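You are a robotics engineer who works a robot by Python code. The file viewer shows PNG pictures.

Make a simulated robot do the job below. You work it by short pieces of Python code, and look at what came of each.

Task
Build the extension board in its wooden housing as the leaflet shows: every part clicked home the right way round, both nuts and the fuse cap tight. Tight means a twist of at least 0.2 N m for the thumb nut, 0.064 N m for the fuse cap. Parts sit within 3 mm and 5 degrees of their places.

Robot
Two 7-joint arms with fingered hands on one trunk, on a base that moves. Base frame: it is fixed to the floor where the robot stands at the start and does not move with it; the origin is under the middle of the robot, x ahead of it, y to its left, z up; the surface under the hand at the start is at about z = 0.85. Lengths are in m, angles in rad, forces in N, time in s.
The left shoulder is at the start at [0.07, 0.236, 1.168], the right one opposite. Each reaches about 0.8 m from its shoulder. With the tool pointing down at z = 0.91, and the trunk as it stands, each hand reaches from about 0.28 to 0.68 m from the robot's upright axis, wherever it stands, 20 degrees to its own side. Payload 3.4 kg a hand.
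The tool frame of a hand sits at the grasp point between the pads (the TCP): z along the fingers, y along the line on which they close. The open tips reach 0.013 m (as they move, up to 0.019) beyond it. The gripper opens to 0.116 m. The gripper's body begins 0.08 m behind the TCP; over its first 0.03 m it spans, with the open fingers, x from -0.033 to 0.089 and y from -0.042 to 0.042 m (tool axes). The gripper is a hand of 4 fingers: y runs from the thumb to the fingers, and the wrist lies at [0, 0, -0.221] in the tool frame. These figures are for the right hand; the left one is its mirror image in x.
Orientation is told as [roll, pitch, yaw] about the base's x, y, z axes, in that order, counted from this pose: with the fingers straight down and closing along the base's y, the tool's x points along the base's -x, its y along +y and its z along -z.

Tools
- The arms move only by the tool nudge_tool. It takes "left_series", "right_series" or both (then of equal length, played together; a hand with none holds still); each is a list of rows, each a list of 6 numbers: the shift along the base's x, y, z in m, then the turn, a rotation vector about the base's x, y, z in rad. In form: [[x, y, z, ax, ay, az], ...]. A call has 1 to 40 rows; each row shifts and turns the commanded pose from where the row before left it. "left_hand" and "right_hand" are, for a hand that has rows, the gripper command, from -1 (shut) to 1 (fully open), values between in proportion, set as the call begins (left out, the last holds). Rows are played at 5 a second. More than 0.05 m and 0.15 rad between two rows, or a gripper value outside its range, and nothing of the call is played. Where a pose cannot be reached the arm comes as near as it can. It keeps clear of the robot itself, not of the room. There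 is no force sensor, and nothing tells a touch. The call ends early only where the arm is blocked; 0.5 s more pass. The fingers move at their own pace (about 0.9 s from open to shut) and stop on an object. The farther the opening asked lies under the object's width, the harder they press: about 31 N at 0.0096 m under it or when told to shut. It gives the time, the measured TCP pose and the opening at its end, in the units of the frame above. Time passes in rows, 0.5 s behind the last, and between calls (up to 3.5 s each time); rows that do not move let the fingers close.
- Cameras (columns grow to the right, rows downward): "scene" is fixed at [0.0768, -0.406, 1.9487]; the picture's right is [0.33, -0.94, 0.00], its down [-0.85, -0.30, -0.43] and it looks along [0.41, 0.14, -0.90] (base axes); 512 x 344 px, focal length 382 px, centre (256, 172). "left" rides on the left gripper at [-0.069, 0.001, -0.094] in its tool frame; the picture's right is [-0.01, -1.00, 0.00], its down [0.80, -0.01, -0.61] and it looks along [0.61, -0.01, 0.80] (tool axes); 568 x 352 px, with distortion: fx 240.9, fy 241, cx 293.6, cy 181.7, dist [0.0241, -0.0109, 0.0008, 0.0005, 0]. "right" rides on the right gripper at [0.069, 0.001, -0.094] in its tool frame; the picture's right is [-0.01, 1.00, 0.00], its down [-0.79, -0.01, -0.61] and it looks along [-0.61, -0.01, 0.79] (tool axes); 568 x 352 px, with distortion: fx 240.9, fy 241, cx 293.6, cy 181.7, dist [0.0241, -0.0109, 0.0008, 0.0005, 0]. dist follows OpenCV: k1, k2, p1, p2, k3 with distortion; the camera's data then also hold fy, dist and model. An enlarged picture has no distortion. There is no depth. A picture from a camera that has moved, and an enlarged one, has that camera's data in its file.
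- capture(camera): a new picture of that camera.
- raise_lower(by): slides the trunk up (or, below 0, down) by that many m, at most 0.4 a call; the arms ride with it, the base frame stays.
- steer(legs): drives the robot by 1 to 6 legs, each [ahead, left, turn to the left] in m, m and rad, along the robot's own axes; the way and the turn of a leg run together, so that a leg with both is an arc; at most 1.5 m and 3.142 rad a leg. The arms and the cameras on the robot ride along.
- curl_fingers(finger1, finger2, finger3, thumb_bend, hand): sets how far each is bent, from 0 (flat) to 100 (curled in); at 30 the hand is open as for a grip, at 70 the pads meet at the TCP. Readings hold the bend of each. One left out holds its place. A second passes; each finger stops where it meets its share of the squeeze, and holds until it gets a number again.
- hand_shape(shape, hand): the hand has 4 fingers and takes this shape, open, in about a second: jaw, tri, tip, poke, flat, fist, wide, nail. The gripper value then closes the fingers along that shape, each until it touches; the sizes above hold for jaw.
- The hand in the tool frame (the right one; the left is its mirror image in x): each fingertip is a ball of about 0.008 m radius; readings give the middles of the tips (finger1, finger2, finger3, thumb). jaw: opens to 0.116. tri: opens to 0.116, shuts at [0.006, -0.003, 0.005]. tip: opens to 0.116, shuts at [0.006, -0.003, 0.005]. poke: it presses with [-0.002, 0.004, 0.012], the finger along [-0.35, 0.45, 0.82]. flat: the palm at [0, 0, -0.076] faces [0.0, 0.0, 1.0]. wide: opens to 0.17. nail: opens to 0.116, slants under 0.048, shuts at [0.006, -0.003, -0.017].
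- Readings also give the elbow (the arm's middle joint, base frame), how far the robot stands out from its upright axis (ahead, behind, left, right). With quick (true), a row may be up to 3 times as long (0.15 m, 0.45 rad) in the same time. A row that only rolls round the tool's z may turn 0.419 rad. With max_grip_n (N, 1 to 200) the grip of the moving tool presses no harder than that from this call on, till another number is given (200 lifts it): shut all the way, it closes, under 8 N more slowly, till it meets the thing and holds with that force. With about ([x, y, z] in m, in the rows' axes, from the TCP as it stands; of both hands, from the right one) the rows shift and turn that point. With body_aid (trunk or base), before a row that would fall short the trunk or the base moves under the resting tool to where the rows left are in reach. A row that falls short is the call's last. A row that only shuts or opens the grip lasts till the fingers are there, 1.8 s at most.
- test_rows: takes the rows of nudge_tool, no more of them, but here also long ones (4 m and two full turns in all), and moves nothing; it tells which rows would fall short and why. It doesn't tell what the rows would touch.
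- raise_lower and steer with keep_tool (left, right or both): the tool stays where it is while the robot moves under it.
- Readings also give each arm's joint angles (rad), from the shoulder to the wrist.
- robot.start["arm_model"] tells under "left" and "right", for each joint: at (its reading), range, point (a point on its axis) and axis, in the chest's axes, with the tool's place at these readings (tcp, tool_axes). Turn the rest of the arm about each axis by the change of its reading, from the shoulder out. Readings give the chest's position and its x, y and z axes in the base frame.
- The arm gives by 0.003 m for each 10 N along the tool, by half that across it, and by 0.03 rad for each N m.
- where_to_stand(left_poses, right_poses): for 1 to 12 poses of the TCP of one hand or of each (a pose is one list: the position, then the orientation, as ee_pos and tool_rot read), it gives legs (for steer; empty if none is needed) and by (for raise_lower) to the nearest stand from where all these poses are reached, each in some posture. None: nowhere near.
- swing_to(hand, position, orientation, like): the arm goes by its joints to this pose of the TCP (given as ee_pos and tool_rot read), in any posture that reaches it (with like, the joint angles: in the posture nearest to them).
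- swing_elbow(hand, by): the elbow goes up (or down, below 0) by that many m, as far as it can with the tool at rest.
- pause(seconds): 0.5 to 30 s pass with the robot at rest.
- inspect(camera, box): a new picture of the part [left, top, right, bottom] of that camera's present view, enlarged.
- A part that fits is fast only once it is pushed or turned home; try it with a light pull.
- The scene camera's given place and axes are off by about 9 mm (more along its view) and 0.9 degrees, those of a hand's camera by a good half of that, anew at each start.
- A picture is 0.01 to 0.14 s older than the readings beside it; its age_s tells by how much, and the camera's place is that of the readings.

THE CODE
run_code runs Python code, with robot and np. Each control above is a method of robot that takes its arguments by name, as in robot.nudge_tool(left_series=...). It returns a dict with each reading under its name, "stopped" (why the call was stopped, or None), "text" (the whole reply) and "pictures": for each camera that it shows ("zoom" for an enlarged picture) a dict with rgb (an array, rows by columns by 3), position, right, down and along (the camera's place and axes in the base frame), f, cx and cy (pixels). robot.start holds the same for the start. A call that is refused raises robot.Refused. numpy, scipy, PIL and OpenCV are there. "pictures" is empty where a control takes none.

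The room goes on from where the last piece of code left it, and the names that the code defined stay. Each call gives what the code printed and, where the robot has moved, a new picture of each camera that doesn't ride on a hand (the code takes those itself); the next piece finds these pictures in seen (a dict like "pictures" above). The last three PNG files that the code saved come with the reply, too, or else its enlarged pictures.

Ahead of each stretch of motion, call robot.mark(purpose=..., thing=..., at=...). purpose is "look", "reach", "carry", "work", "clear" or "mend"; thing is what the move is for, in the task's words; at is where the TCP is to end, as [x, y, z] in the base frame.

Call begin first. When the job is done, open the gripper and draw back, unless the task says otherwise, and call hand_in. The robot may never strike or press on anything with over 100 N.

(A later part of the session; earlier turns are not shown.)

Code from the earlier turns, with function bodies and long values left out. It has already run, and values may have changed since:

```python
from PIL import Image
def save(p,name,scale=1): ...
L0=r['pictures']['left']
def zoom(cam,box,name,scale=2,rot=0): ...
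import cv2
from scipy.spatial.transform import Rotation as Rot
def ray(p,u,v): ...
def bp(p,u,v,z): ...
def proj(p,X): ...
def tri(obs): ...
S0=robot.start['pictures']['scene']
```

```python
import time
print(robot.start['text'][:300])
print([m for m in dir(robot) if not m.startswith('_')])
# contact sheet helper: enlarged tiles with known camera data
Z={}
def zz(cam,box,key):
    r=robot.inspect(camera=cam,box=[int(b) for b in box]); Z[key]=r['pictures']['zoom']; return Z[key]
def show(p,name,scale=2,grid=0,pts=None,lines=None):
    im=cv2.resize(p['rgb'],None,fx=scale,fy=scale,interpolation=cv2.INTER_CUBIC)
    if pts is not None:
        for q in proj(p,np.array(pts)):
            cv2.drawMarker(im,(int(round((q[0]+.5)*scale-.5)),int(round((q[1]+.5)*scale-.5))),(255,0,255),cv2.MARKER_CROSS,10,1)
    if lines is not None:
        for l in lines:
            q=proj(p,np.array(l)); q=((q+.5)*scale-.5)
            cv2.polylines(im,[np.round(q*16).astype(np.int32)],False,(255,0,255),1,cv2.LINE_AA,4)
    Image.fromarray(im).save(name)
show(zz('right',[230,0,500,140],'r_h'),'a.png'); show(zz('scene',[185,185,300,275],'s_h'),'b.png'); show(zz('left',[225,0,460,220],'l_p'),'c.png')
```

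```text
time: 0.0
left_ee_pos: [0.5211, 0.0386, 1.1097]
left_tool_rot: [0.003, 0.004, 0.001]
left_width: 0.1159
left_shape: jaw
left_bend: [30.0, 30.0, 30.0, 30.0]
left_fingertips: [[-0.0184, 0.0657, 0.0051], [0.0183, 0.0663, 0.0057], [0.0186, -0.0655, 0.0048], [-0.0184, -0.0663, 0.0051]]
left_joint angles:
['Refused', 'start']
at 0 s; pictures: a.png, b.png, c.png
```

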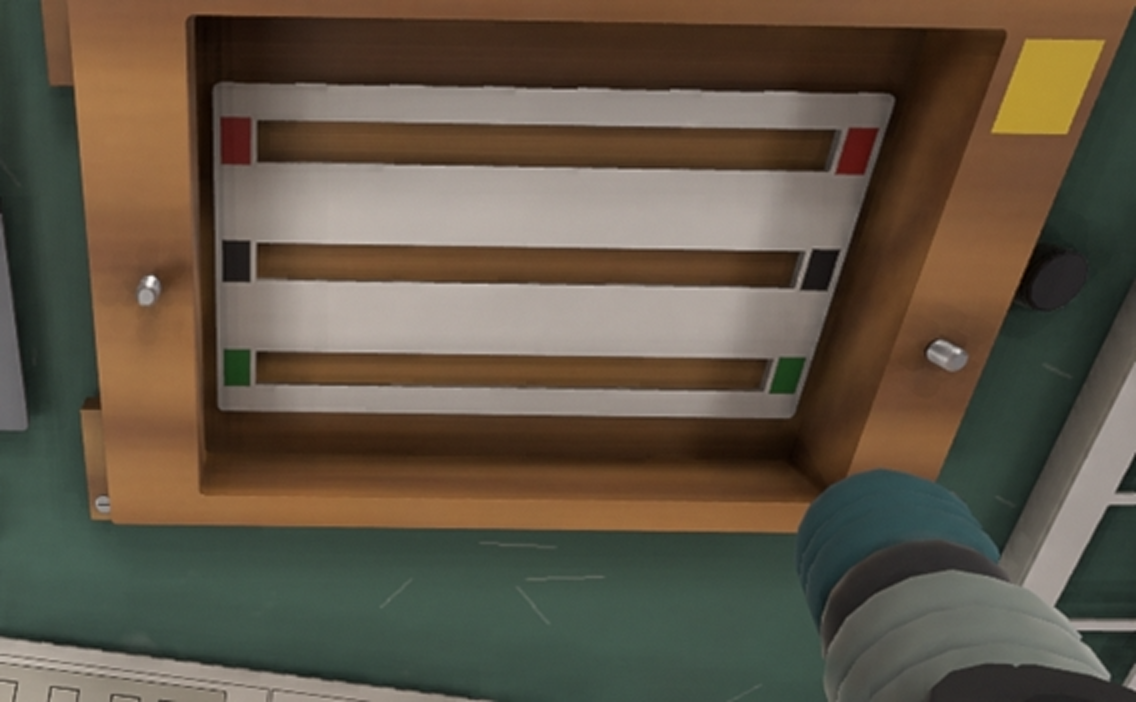

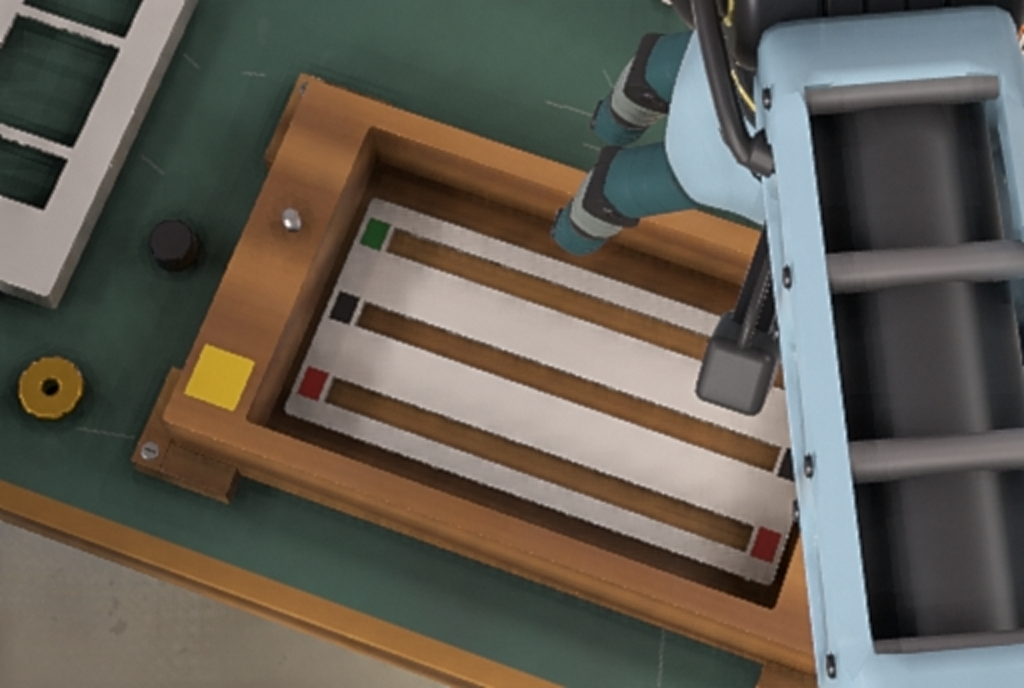

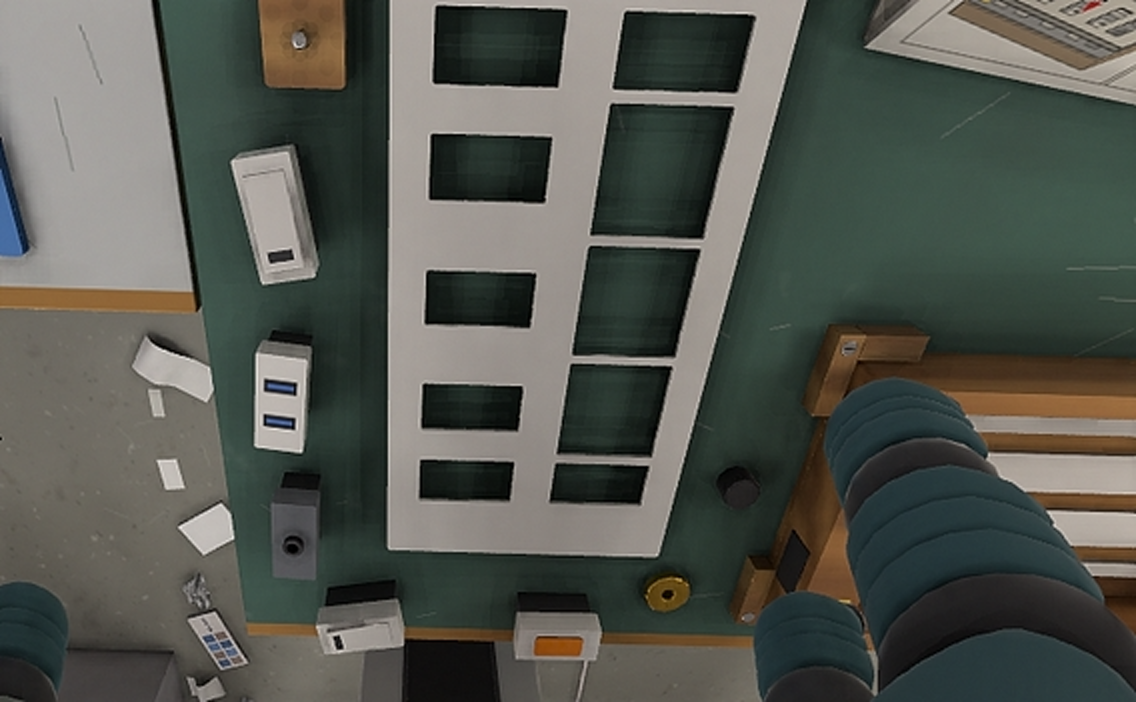

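```python
show(zz('scene',[105,130,225,250],'s_p'),'a.png')
def O(key,U,V,s=2): return (Z[key],(U+.5)/s-.5,(V+.5)/s-.5)
T={
'greenL':[O('r_h',787,375),O('s_h',375,234)],
'blackL':[O('r_h',820,270),O('s_h',345,307)],
'redL':[O('r_h',857,150),O('s_h',314,383)],
'redR':[O('r_h',236,141),O('s_h',765,544)],
'yellow':[O('r_h',1048,87),O('s_h',220,377)],
'innerFL':[O('r_h',1006,30),O('s_h',246,419)],
'innerFR':[O('r_h',187,15),O('s_h',774,609)],
'studL':[O('r_h',955,359),O('s_h',290,216)],
'cap':[O('r_h',1058,282),O('s_h',172,241),O('l_p',740,490)],
'nut':[O('s_h',50,386),O('l_p',668,595)],
'screwFL':[O('s_h',150,451),O('l_p',748,618)],
'covFR':[O('s_p',612,538),O('l_p',659,555)],
'covFL':[O('s_p',359,448),O('l_p',387,549)],
'fuseh':[O('s_p',281,378),O('l_p',293,547)],
'orange':[O('s_p',472,581),O('l_p',558,646)],
'usb1':[O('s_p',355,248),O('l_p',280,387)],
'fuse':[O('s_p',487,80),O('l_p',299,42)],
}
for k,o in T.items(): print(k,*tri(o))
```

```text
greenL [ 0.4168 -0.1857  0.8243] [0.005663663735319688, 0.005663663735319675]
blackL [ 0.3839 -0.184   0.8214] [0.00481170187567623, 0.004811701875676199]
redL [ 0.3497 -0.1834  0.8207] [0.004040394551220341, 0.004040394551220461]
redR [ 0.3486 -0.3778  0.8085] [0.004437475305536638, 0.004437475305536571]
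yellow [ 0.3302 -0.1569  0.864 ] [0.0044624917435138285, 0.004462491743513776]
innerFL [ 0.3182 -0.1718  0.8605] [0.0037131708259898082, 0.003713170825989784]
innerFR [ 0.3146 -0.3894  0.8586] [0.00393657883010886, 0.003936578830108854]
studL [ 0.3966 -0.1625  0.879 ] [0.0057769276506944795, 0.005776927650694343]
cap [ 0.3814 -0.125   0.858 ] [0.00401728663256115, 0.01150665209182477, 0.008472085512385935]
nut [ 0.3083 -0.1037  0.8542] [0.008959982903966313, 0.008959982903966211]
screwFL [ 0.2967 -0.1512  0.8605] [0.008882686242988866, 0.008882686242988927]
covFR [ 0.3402 -0.0911  0.8589] [0.008632996148679531, 0.008632996148679394]
covFL [0.3402 0.0578 0.8531] [0.0071300070397407635, 0.00713000703974079]
fuseh [0.3561 0.1059 0.8738] [0.0065907064279396785, 0.006590706427939689]
orange [ 0.2903 -0.0393  0.8779] [0.007931844196813514, 0.00793184419681362]
usb1 [0.4407 0.1065 0.8661] [0.007581416093350644, 0.0075814160933507]
fuse [0.5695 0.0897 0.8524] [0.009464801433738174, 0.009464801433738191]
at 0 s; pictures: a.png
```

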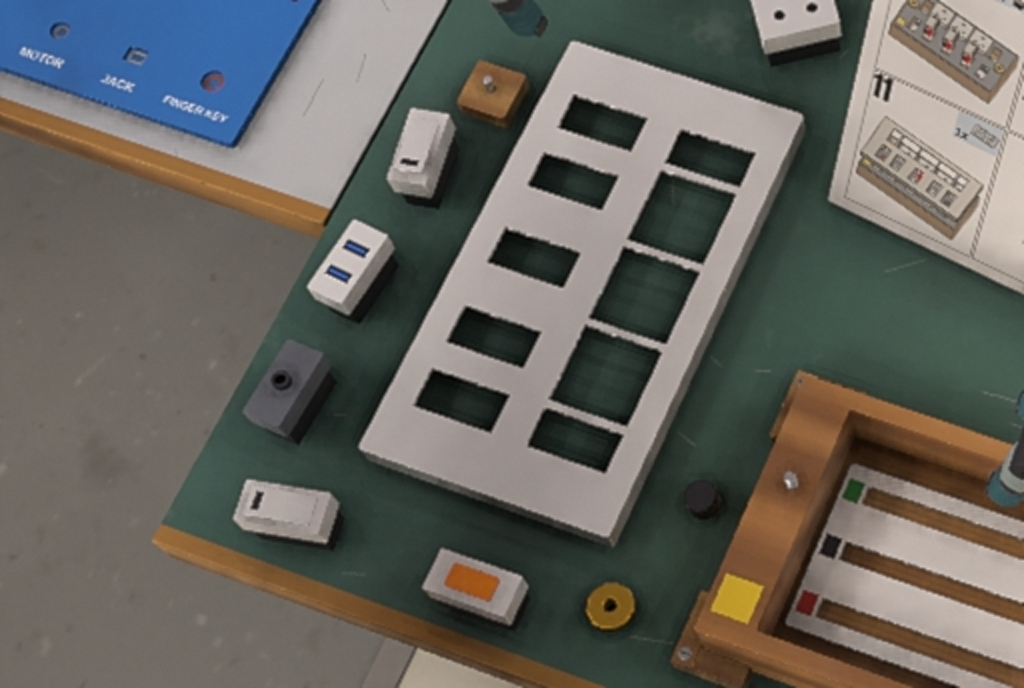

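```python
import pickle
R0m=np.diag([-1.,1,-1])
def Rrpy(r): return Rot.from_euler('xyz',r).as_matrix()@R0m
def rpy(R): return Rot.from_matrix(R@R0m).as_euler('xyz')
def Rz(a): return Rot.from_rotvec([0,0,a]).as_matrix()
def Ry_(yaw): return Rrpy([0,0,yaw])
rd=robot.start
def pose(h,r=None):
    r=r or rd
    return np.array(r[h+'_ee_pos']),Rrpy(r[h+'_tool_rot'])
AM=robot.start['arm_model']
def fk(h,q,full=False):
    m=AM[h]; R=np.eye(3); t=np.zeros(3); pts=[];axs=[]
    for i in range(7):
        a=np.array(m['axis'][i]);a/=np.linalg.norm(a);p=np.array(m['point'][i])
        pts.append(R@p+t);axs.append(R@a)
        Ri=Rot.from_rotvec(a*(q[i]-m['at'][i])).as_matrix()
        t=t+R@(p-Ri@p);R=R@Ri
    P=R@np.array(m['tcp'])+t; RR=R@np.array(m['tool_axes']).T
    return (P,RR,np.array(pts),np.array(axs)) if full else (P,RR)
P,RR,pts,axs=fk('left',AM['left']['at'],True)
print(np.linalg.norm(pts[3]-pts[1]),np.linalg.norm(pts[5]-pts[3]))
for u,v in [(350,705),(420,712),(500,755),(540,800)]: print('base front',bp(S0,u/2.5,v/2.5,0.15),bp(S0,u/2.5,v/2.5,0.3))
for u,v in [(310,750),(230,680)]: print('torso',bp(S0,u/2.5,v/2.5,1.1),bp(S0,u/2.5,v/2.5,1.25))
for u,v in [(540,630),(640,625),(580,410),(640,410),(560,660),(470,690),(545,470),(720,475),(500,490)]: print('L',u,v,bp(L0,u/2,v/2,0.3),bp(L0,u/2,v/2,0.85),bp(L0,u/2,v/2,1.0))
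print(robot.where_to_stand(left_poses=[[0.69,0.12,0.86,0,0,0],[0.383,-0.28,0.87,0,0,-1.57]]))
print(robot.where_to_stand(left_poses=[[0.69,0.12,0.86,0,0,0],[0.383,-0.28,0.87,0,0,-1.57],[0.76,-0.25,0.86,0,0,-1.57]]))
print(robot.test_rows(left_series=[[0.08,0.06,0.03,0,0,0.9]])['text'])
```

```text
0.27501350875911534 0.3048285747760534
base front [0.1843 0.1956 0.15  ] [0.1754 0.1454 0.3   ]
base front [0.2153 0.0689 0.15  ] [0.2038 0.0293 0.3   ]
base front [ 0.1943 -0.0986  0.15  ] [ 0.1845 -0.1242  0.3   ]
base front [ 0.1478 -0.1946  0.15  ] [ 0.1418 -0.2122  0.3   ]
torso [ 0.0828 -0.1069  1.1   ] [ 0.0817 -0.1598  1.25  ]
torso [ 0.1121 -0.0132  1.1   ] [ 0.1059 -0.0826  1.25  ]
L 540 630 [-1.4571  0.2107  0.3   ] [-0.2112  0.1063  0.85  ] [0.1286 0.0779 1.    ]
L 640 625 [-1.4095 -0.1902  0.3   ] [-0.1925 -0.0508  0.85  ] [ 0.1393 -0.0127  1.    ]
L 580 410 [-0.2495  0.0497  0.3   ] [0.262  0.0433 0.85  ] [0.4015 0.0415 1.    ]
L 640 410 [-0.2479 -0.1032  0.3   ] [ 0.2626 -0.0167  0.85  ] [0.4019 0.0069 1.    ]
L 560 660 [-1.7386  0.1366  0.3   ] [-0.3215  0.0773  0.85  ] [0.065  0.0611 1.    ]
L 470 690 [-2.0762  0.5765  0.3   ] [-0.4538  0.2497  0.85  ] [-0.0113  0.1606  1.    ]
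L 545 470 [-0.4816  0.1489  0.3   ] [0.171  0.0821 0.85  ] [0.349  0.0639 1.    ]
L 720 475 [-0.497  -0.3505  0.3   ] [ 0.165  -0.1136  0.85  ] [ 0.3456 -0.0489  1.    ]
L 500 490 [-0.5717  0.2853  0.3   ] [0.1357 0.1356 0.85  ] [0.3287 0.0947 1.    ]
{'stopped': None, 'text': 'legs: [[0.15, -0.075, 0.0], [0.0, 0.0, -0.262]]\nby: 0.0', 'legs': [[0.15, -0.075, 0.0], [0.0, 0.0, -0.262]], 'by': 0.0, 'pictures': {}}
{'stopped': None, 'text': 'legs: [[0.225, -0.15, 0.0], [0.0, 0.0, -0.524]]\nby: 0.0', 'legs': [[0.225, -0.15, 0.0], [0.0, 0.0, -0.524]], 'by': 0.0, 'pictures': {}}
every row is in reach
left fingertips at the last pose, as now bent (base frame): [[0.561, 0.157, 1.135], [0.537, 0.127, 1.135], [0.641, 0.045, 1.135], [0.664, 0.075, 1.135]]
at 0 s; pictures: scene
```

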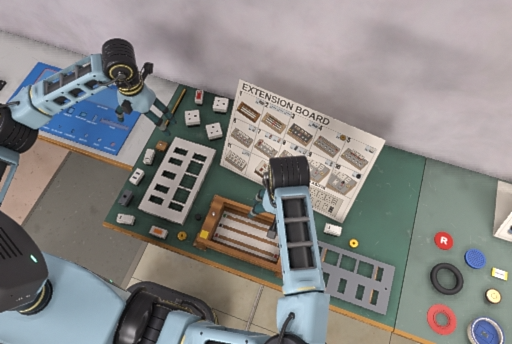

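```python
cmd={h:pose(h) for h in('left','right')}
cmd['left']=(cmd['left'][0],Ry_(0));cmd['right']=(cmd['right'][0],Ry_(0))
LOG=[]
def upd(r):
    global rd
    if 'left_ee_pos' in r: rd=r; LOG.append({k:v for k,v in r.items() if k not in('pictures','text')})
    if r.get('stopped'): print('STOPPED:',r['stopped'])
    return r
def stat(h):
    p,R=pose(h); e=p-cmd[h][0]; er=Rot.from_matrix(R@cmd[h][1].T).as_rotvec()
    print(h,'pos',p,'rot',np.array(rd[h+'_tool_rot']),'err mm',np.round(e*1000,1),'erot',np.round(er,3),'w',rd[h+'_width'],'q',rd[h+'_joint angles'])
def path(h,wps,v=0.04,w=0.12,n=None,blend=0.04,ease=True):
    """wps: list of (pos,[rotvec increments handled via yaw-continuous]) ; each wp=(pos,R) or (pos,R,rotvec) ; returns rows"""
    p,R=cmd[h]; P=[np.array(p)];RV=[np.zeros(3)];Rs=[R]
    for wp in wps:
        q=np.array(wp[0],float); Rn=wp[1] if len(wp)>1 and wp[1] is not None else Rs[-1]
        rv=Rot.from_matrix(Rn@Rs[-1].T).as_rotvec() if len(wp)<3 else np.array(wp[2],float)
        if len(wp)>2: Rn=Rot.from_rotvec(rv).as_matrix()@Rs[-1]
        P.append(q);RV.append(rv);Rs.append(Rn)
    cost=[max(np.linalg.norm(P[i+1]-P[i])/v,np.linalg.norm(RV[i+1])/w,1e-6) for i in range(len(wps))]
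    cum=np.r_[0,np.cumsum(cost)];tot=cum[-1]
    def at(s):
        s=min(max(s,0),tot);i=min(np.searchsorted(cum,s,side='right')-1,len(wps)-1);f=(s-cum[i])/cost[i]
        return P[i]+f*(P[i+1]-P[i]),Rot.from_rotvec(RV[i+1]*f).as_matrix()@Rs[i]
    def sm(s):
        b=min(blend/v*0.5,s,tot-s)
        pp=np.mean([at(s+d)[0] for d in np.linspace(-b,b,9)],0) if len(wps)>1 and b>0 else at(s)[0]
        return pp,at(s)[1]
    N=n or max(int(np.ceil(tot))+(2 if ease and tot>1.5 else 0),1)
    wt=np.ones(N)
    if ease and N>=4: wt[0]=wt[-1]=0.35; wt[1]=wt[-2]=0.8
    ss=np.cumsum(wt)/wt.sum()*tot
    rows=[];pp,RR=P[0],Rs[0]
    for s in ss:
        p2,R2=sm(s);rows.append(list(p2-pp)+list(Rot.from_matrix(R2@RR.T).as_rotvec()));pp,RR=p2,R2
    return [[float(x) for x in r] for r in rows]
def applyrows(h,rows):
    p,R=cmd[h]
    for r in rows: p=p+np.array(r[:3]);R=Rot.from_rotvec(r[3:]).as_matrix()@R
    cmd[h]=(p,R)
def gv(w): return float(np.clip(w/0.058-1,-1,1))
def play(h,rows,width=None,quiet=False,**kw):
    a={h+'_series':rows}
    if width is not None: a[h+'_hand']=gv(width)
    r=upd(robot.nudge_tool(**a,**kw)); applyrows(h,rows)
    if not quiet: stat(h)
    t=r['text']
    if 'short' in t or 'block' in t: print([l for l in t.split('\n') if 'short' in l or 'block' in l])
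    return r
def go(h,wps,width=None,v=0.04,w=0.12,n=None,blend=0.04,**kw):
    return play(h,path(h,wps,v,w,n,blend),width,**kw)
def test(h,wps,**kw):
    print(robot.test_rows(**{h+'_series':path(h,wps,**kw)})['text'])
PICS={}
def cap(cam,key):
    r=robot.capture(camera=cam);p=r['pictures'][cam];p['cam']=cam;p['rd']=dict(LOG[-1]) if LOG else {k:v for k,v in rd.items() if k not in('pictures','text')};Z[key]=p;return p
def zz(cam,box,key):
    r=robot.inspect(camera=cam,box=[int(b) for b in box]); p=r['pictures']['zoom'];p['cam']=cam;p['rd']=dict(LOG[-1]) if LOG else {k:v for k,v in rd.items() if k not in('pictures','text')};Z[key]=p;return p
for k,c in dict(r_h='right',s_h='scene',l_p='left',s_p='scene').items(): Z[k]['cam']=c;Z[k]['rd']={k:v for k,v in rd.items() if k not in('pictures','text')}
cap('left','L0');cap('right','R0');cap('scene','S0')
def tiles(cam,key,nx=3,ny=3,box=None):
    W,H=(512,344) if cam=='scene' else (568,352)
    x0,y0,x1,y1=box or (0,0,W,H); ks=[]
    for j in range(ny):
        for i in range(nx):
            w=(x1-x0)/nx;h=(y1-y0)/ny
            k=f'{key}_{i}{j}';zz(cam,[max(0,x0+i*w-4),max(0,y0+j*h-4),min(W,x0+(i+1)*w+4),min(H,y0+(j+1)*h+4)],k);ks.append(k)
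    return ks
tiles('left','L0');tiles('right','R0');tiles('scene','S0',4,4,(95,70,415,330))
robot.mark(purpose='look',thing='the red and green bars behind the leaflet',at=[0.60,0.09,1.12])
r=go('left',[([0.60,0.09,1.12],Ry_(0.9))],width=0.04)
print(r['text']); print(r['pictures'].keys())
show(cap('left','L1'),'a.png')
```

```text
left pos [0.5989 0.0939 1.1199] rot [0.002 0.    0.901] err mm [-1.1  3.9 -0.1] erot [0.001 0.002 0.001] w 0.0387 q [1.876, 0.03, -1.525, 0.532, -1.459, 1.859, -0.145]
time: 3.6
left_ee_pos: [0.5989, 0.0939, 1.1199]
left_tool_rot: [0.002, 0.0, 0.901]
left_width: 0.0387
left_shape: jaw
left_bend: [56.0, 56.0, 56.0, 57.0]
left_fingertips: [[-0.0193, 0.0273, 0.0053], [0.0188, 0.0285, 0.0046], [0.0204, -0.0275, 0.0049], [-0.0189, -0.0285, 0.0052]]
left_joint angles: [1.876, 0.03, -1.525, 0.532, -1.459, 1.859, -0.145]
left_elbow: [0.3314, 0.2131, 1.2514]
right_ee_pos: [0.3814, -0.3702, 1.1125]
right_tool_rot: [0.002, -0.001, 0.002]
right_width: 0.1162
right_shape: jaw
right_bend: [30.0, 30.0, 30.0, 30.0]
right_fingertips: [[0.019, 0.0657, 0.0049], [-0.019, 0.0668, 0.0053], [-0.0184, -0.0665, 0.0042], [0.0194, -0.066, 0.0045]]
right_joint angles: [0.049, 2.107, 0.194, 1.937, -0.986, 1.587, 1.983]
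right_elbow: [0.0924, -0.4676, 1.3168]
left joints allow a turn about the tool's z of: [2.793, -3.142]
trunk travel left (down, up): [-0.675, 0.265]
robot x, y, heading: [0.0025, -0.0022, -0.004]
stands out: [0.667, 0.263, 0.291, 0.545]
chest position: [0.0037, -0.0007, 1.1696]
chest axes: [[1.0, 0.0, -0.0027], [0.0, 1.0, 0.0011], [0.0027, -0.0011, 1.0]]
dict_keys([])
at 4 s; pictures: scene, a.png
```

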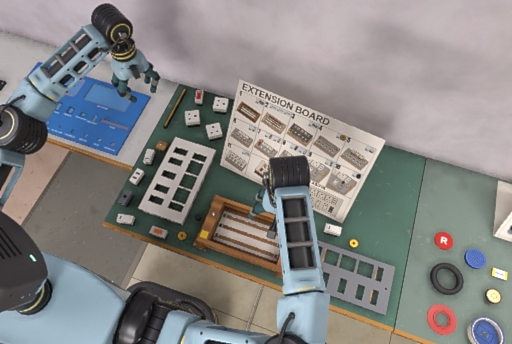

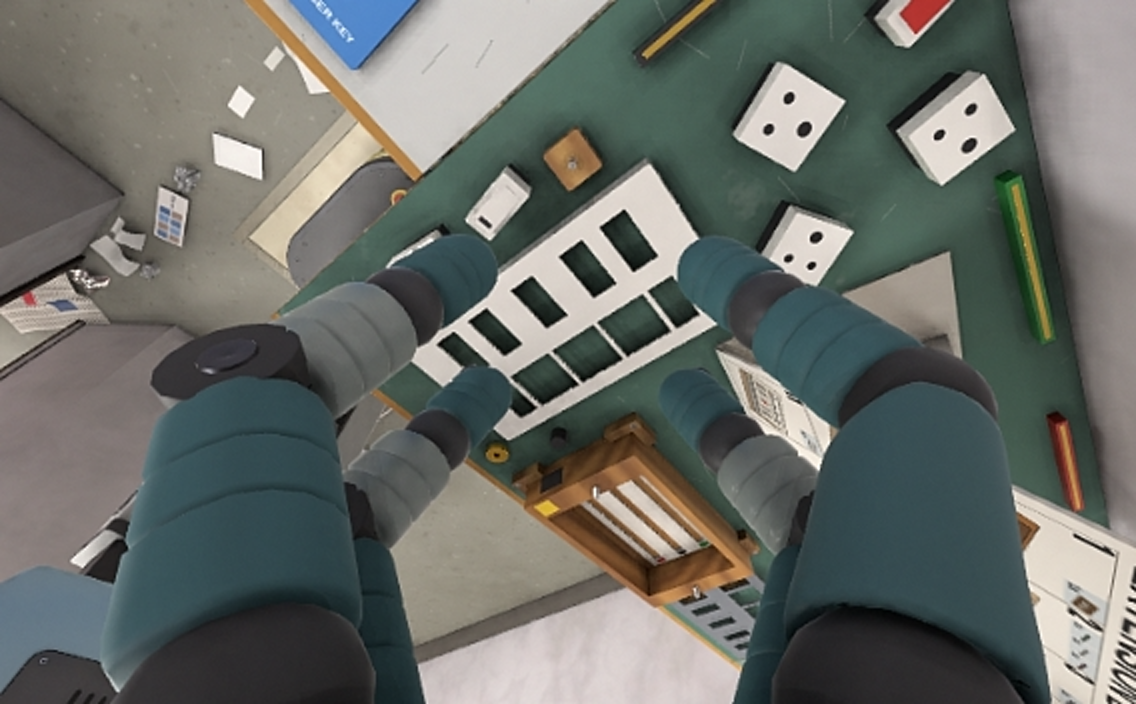

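```python
def stitch(ks,key,f=None):
    ps=[Z[k] for k in ks]; f=f or np.median([p['f'] for p in ps])
    xs=[];ys=[]
    for p in ps:
        H,W=p['rgb'].shape[:2]; xs+=[(0-p['cx'])/p['f'],(W-1-p['cx'])/p['f']];ys+=[(0-p['cy'])/p['f'],(H-1-p['cy'])/p['f']]
    cx=-min(xs)*f;cy=-min(ys)*f;W2=int((max(xs)-min(xs))*f)+1;H2=int((max(ys)-min(ys))*f)+1
    acc=np.zeros((H2,W2,3),np.float32);wt=np.zeros((H2,W2,1),np.float32)
    for p in ps:
        H,W=p['rgb'].shape[:2];s=f/p['f'];M=np.array([[s,0,cx-s*p['cx']],[0,s,cy-s*p['cy']]])
        w=np.minimum.outer(np.minimum(np.arange(H),np.arange(H)[::-1]),np.minimum(np.arange(W),np.arange(W)[::-1])).astype(np.float32)
        w=np.clip(w-1,0,10)**2
        ww=cv2.warpAffine(w,M,(W2,H2))[...,None]
        acc+=cv2.warpAffine(p['rgb'].astype(np.float32),M,(W2,H2),flags=cv2.INTER_CUBIC,borderMode=cv2.BORDER_REPLICATE)*ww;wt+=ww
    q={k:ps[0][k] for k in('position','right','down','along','cam','rd')}
    q.update(rgb=np.clip(acc/np.maximum(wt,1e-6),0,255).astype(np.uint8),f=f,cx=cx,cy=cy);Z[key]=q
    for k in ks: del Z[k]
    return q
def mosaic(cam,key,nx=3,ny=3,box=None): return stitch(tiles(cam,key,nx,ny,box),key)
t=time.time()
stitch([f'L0_{i}{j}' for j in range(3) for i in range(3)],'mL0');stitch([f'R0_{i}{j}' for j in range(3) for i in range(3)],'mR0');stitch([f'S0_{i}{j}' for j in range(4) for i in range(4)],'mS0')
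mosaic('left','mL1');mosaic('scene','mS1',4,4,(95,70,415,330))
print(time.time()-t)
for k in('mL0','mR0','mS1','mL1'): print(k,Z[k]['rgb'].shape,Z[k]['f'],Z[k]['cx'],Z[k]['cy'])
show(Z['mL1'],'a.png',1);show(Z['mS1'],'b.png',1);show(zz('left',[400,60,568,300],'t'),'c.png',2)
```

```text
35.627055406570435
mL0 (1013, 1651, 3) 695.8 854.6061176470588 524.977247231411
mR0 (1013, 1651, 3) 695.8 854.6061176470588 524.977247231411
mS1 (1262, 1643, 3) 1798.1 826.2 499.50000000000006
mL1 (1013, 1651, 3) 695.8 854.6061176470588 524.977247231411
at 4 s; pictures: a.png, b.png, c.png
```

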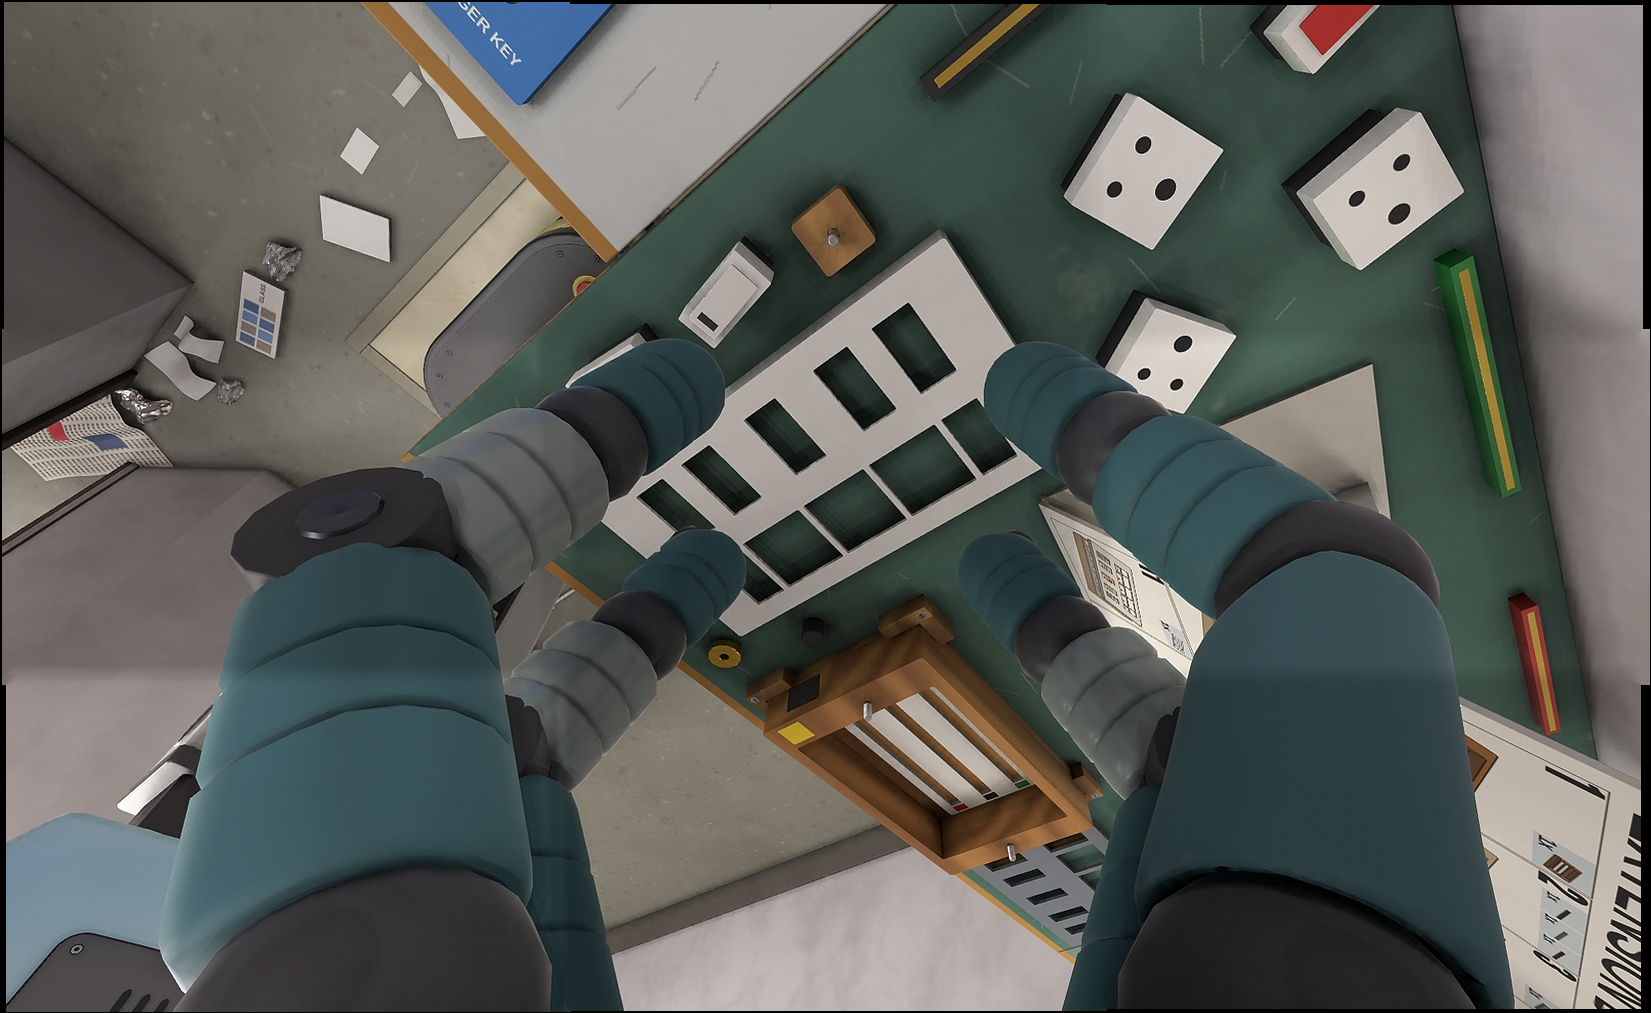

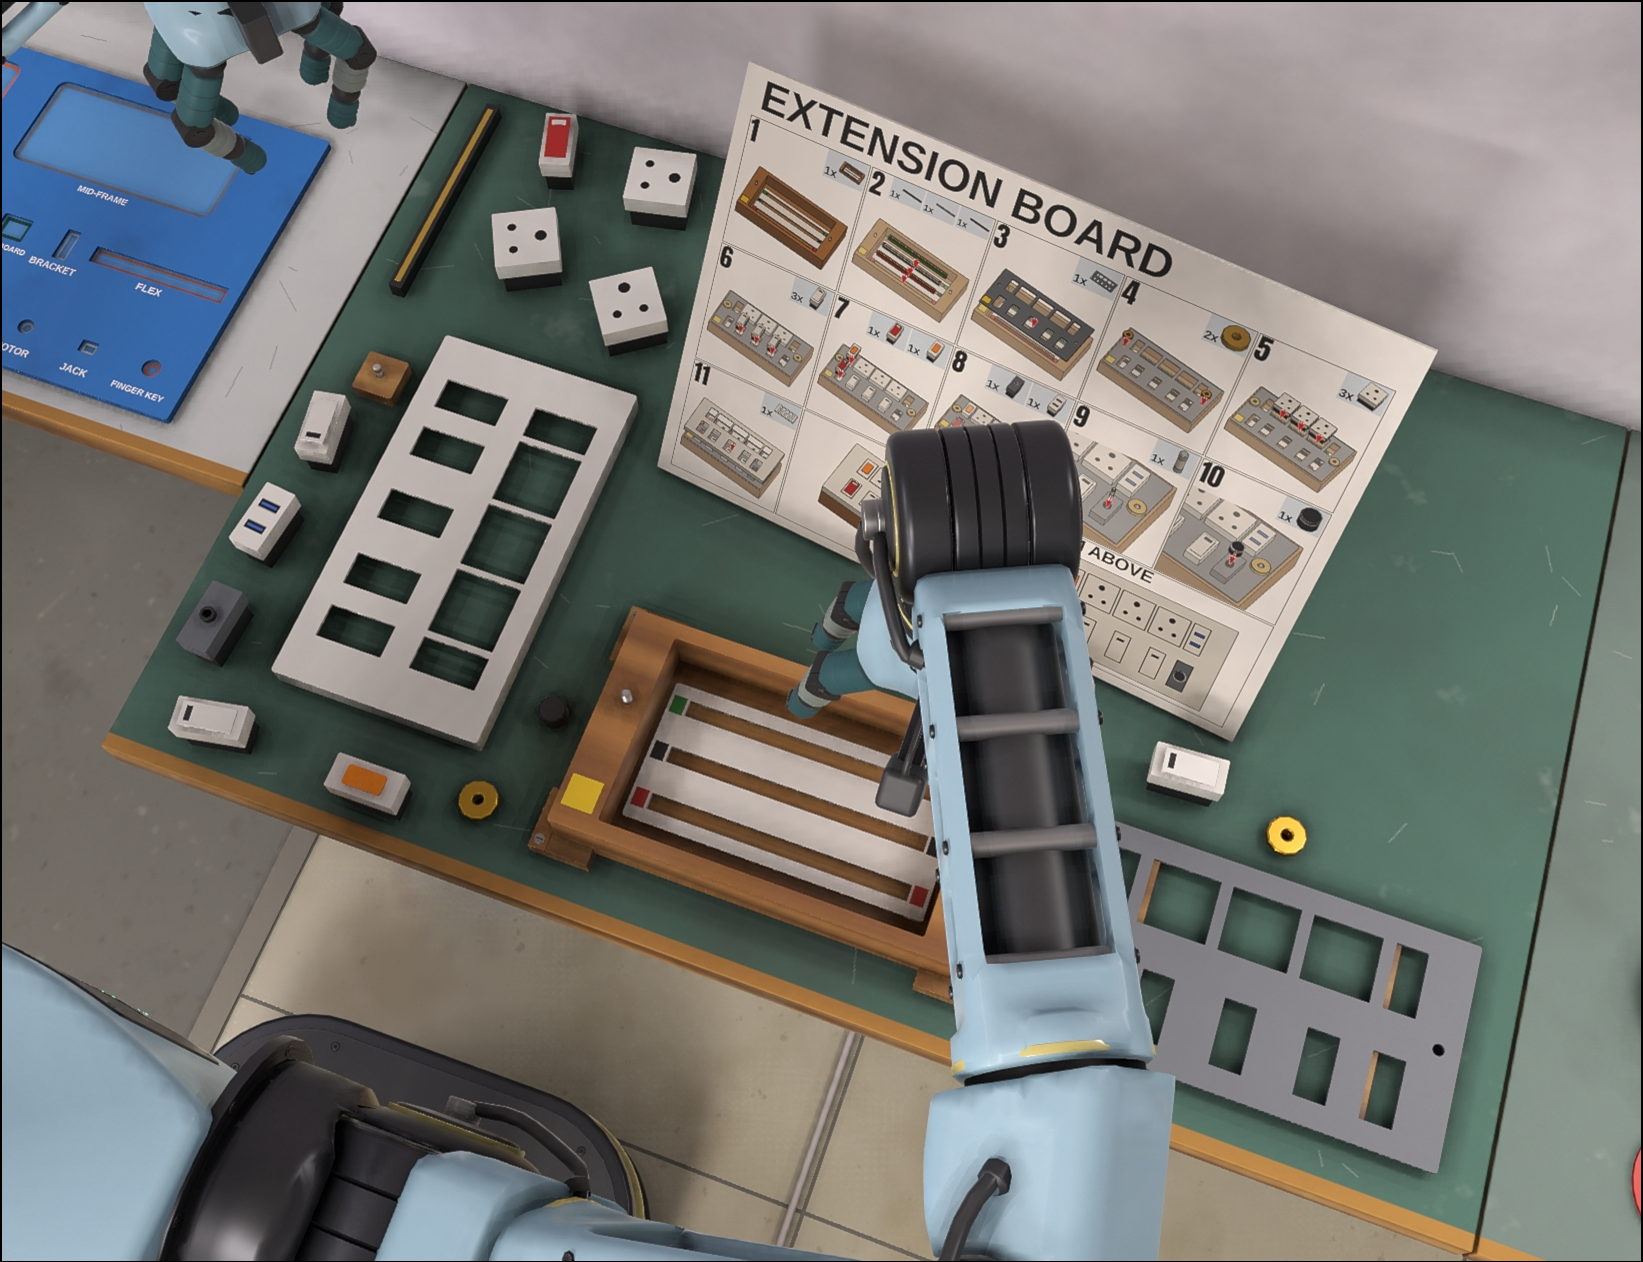

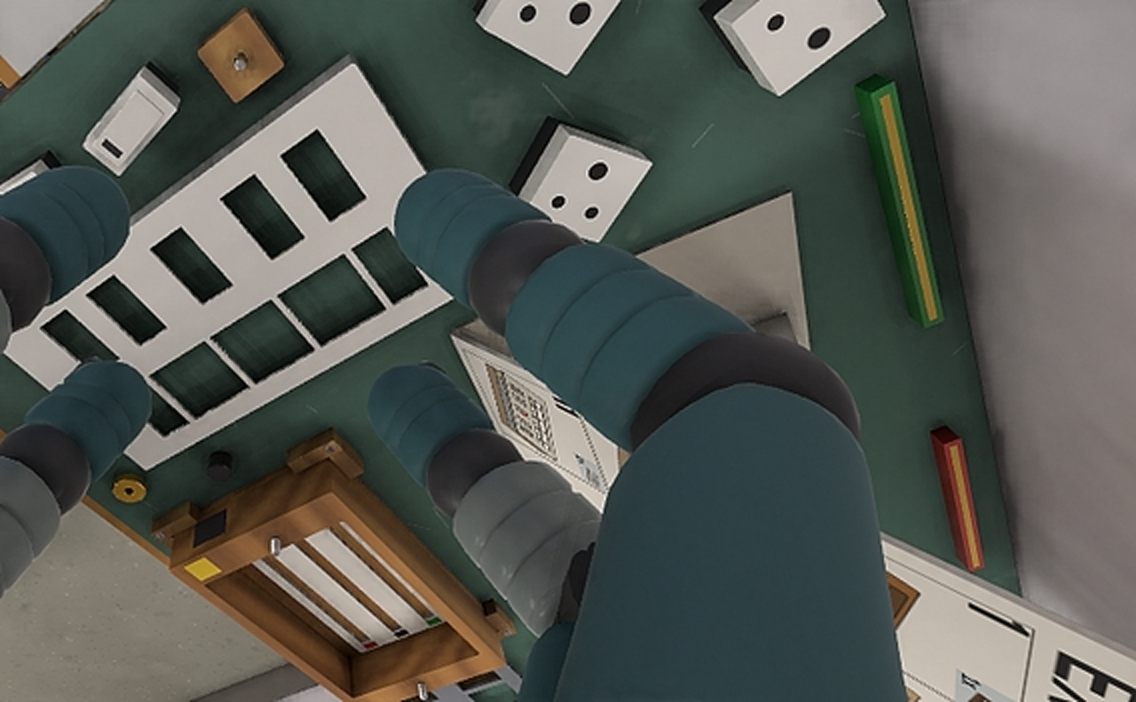

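```python
show(Z['mL0'],'a.png',1);show(Z['mR0'],'b.png',1)
```

```text
at 4 s; pictures: a.png, b.png
```

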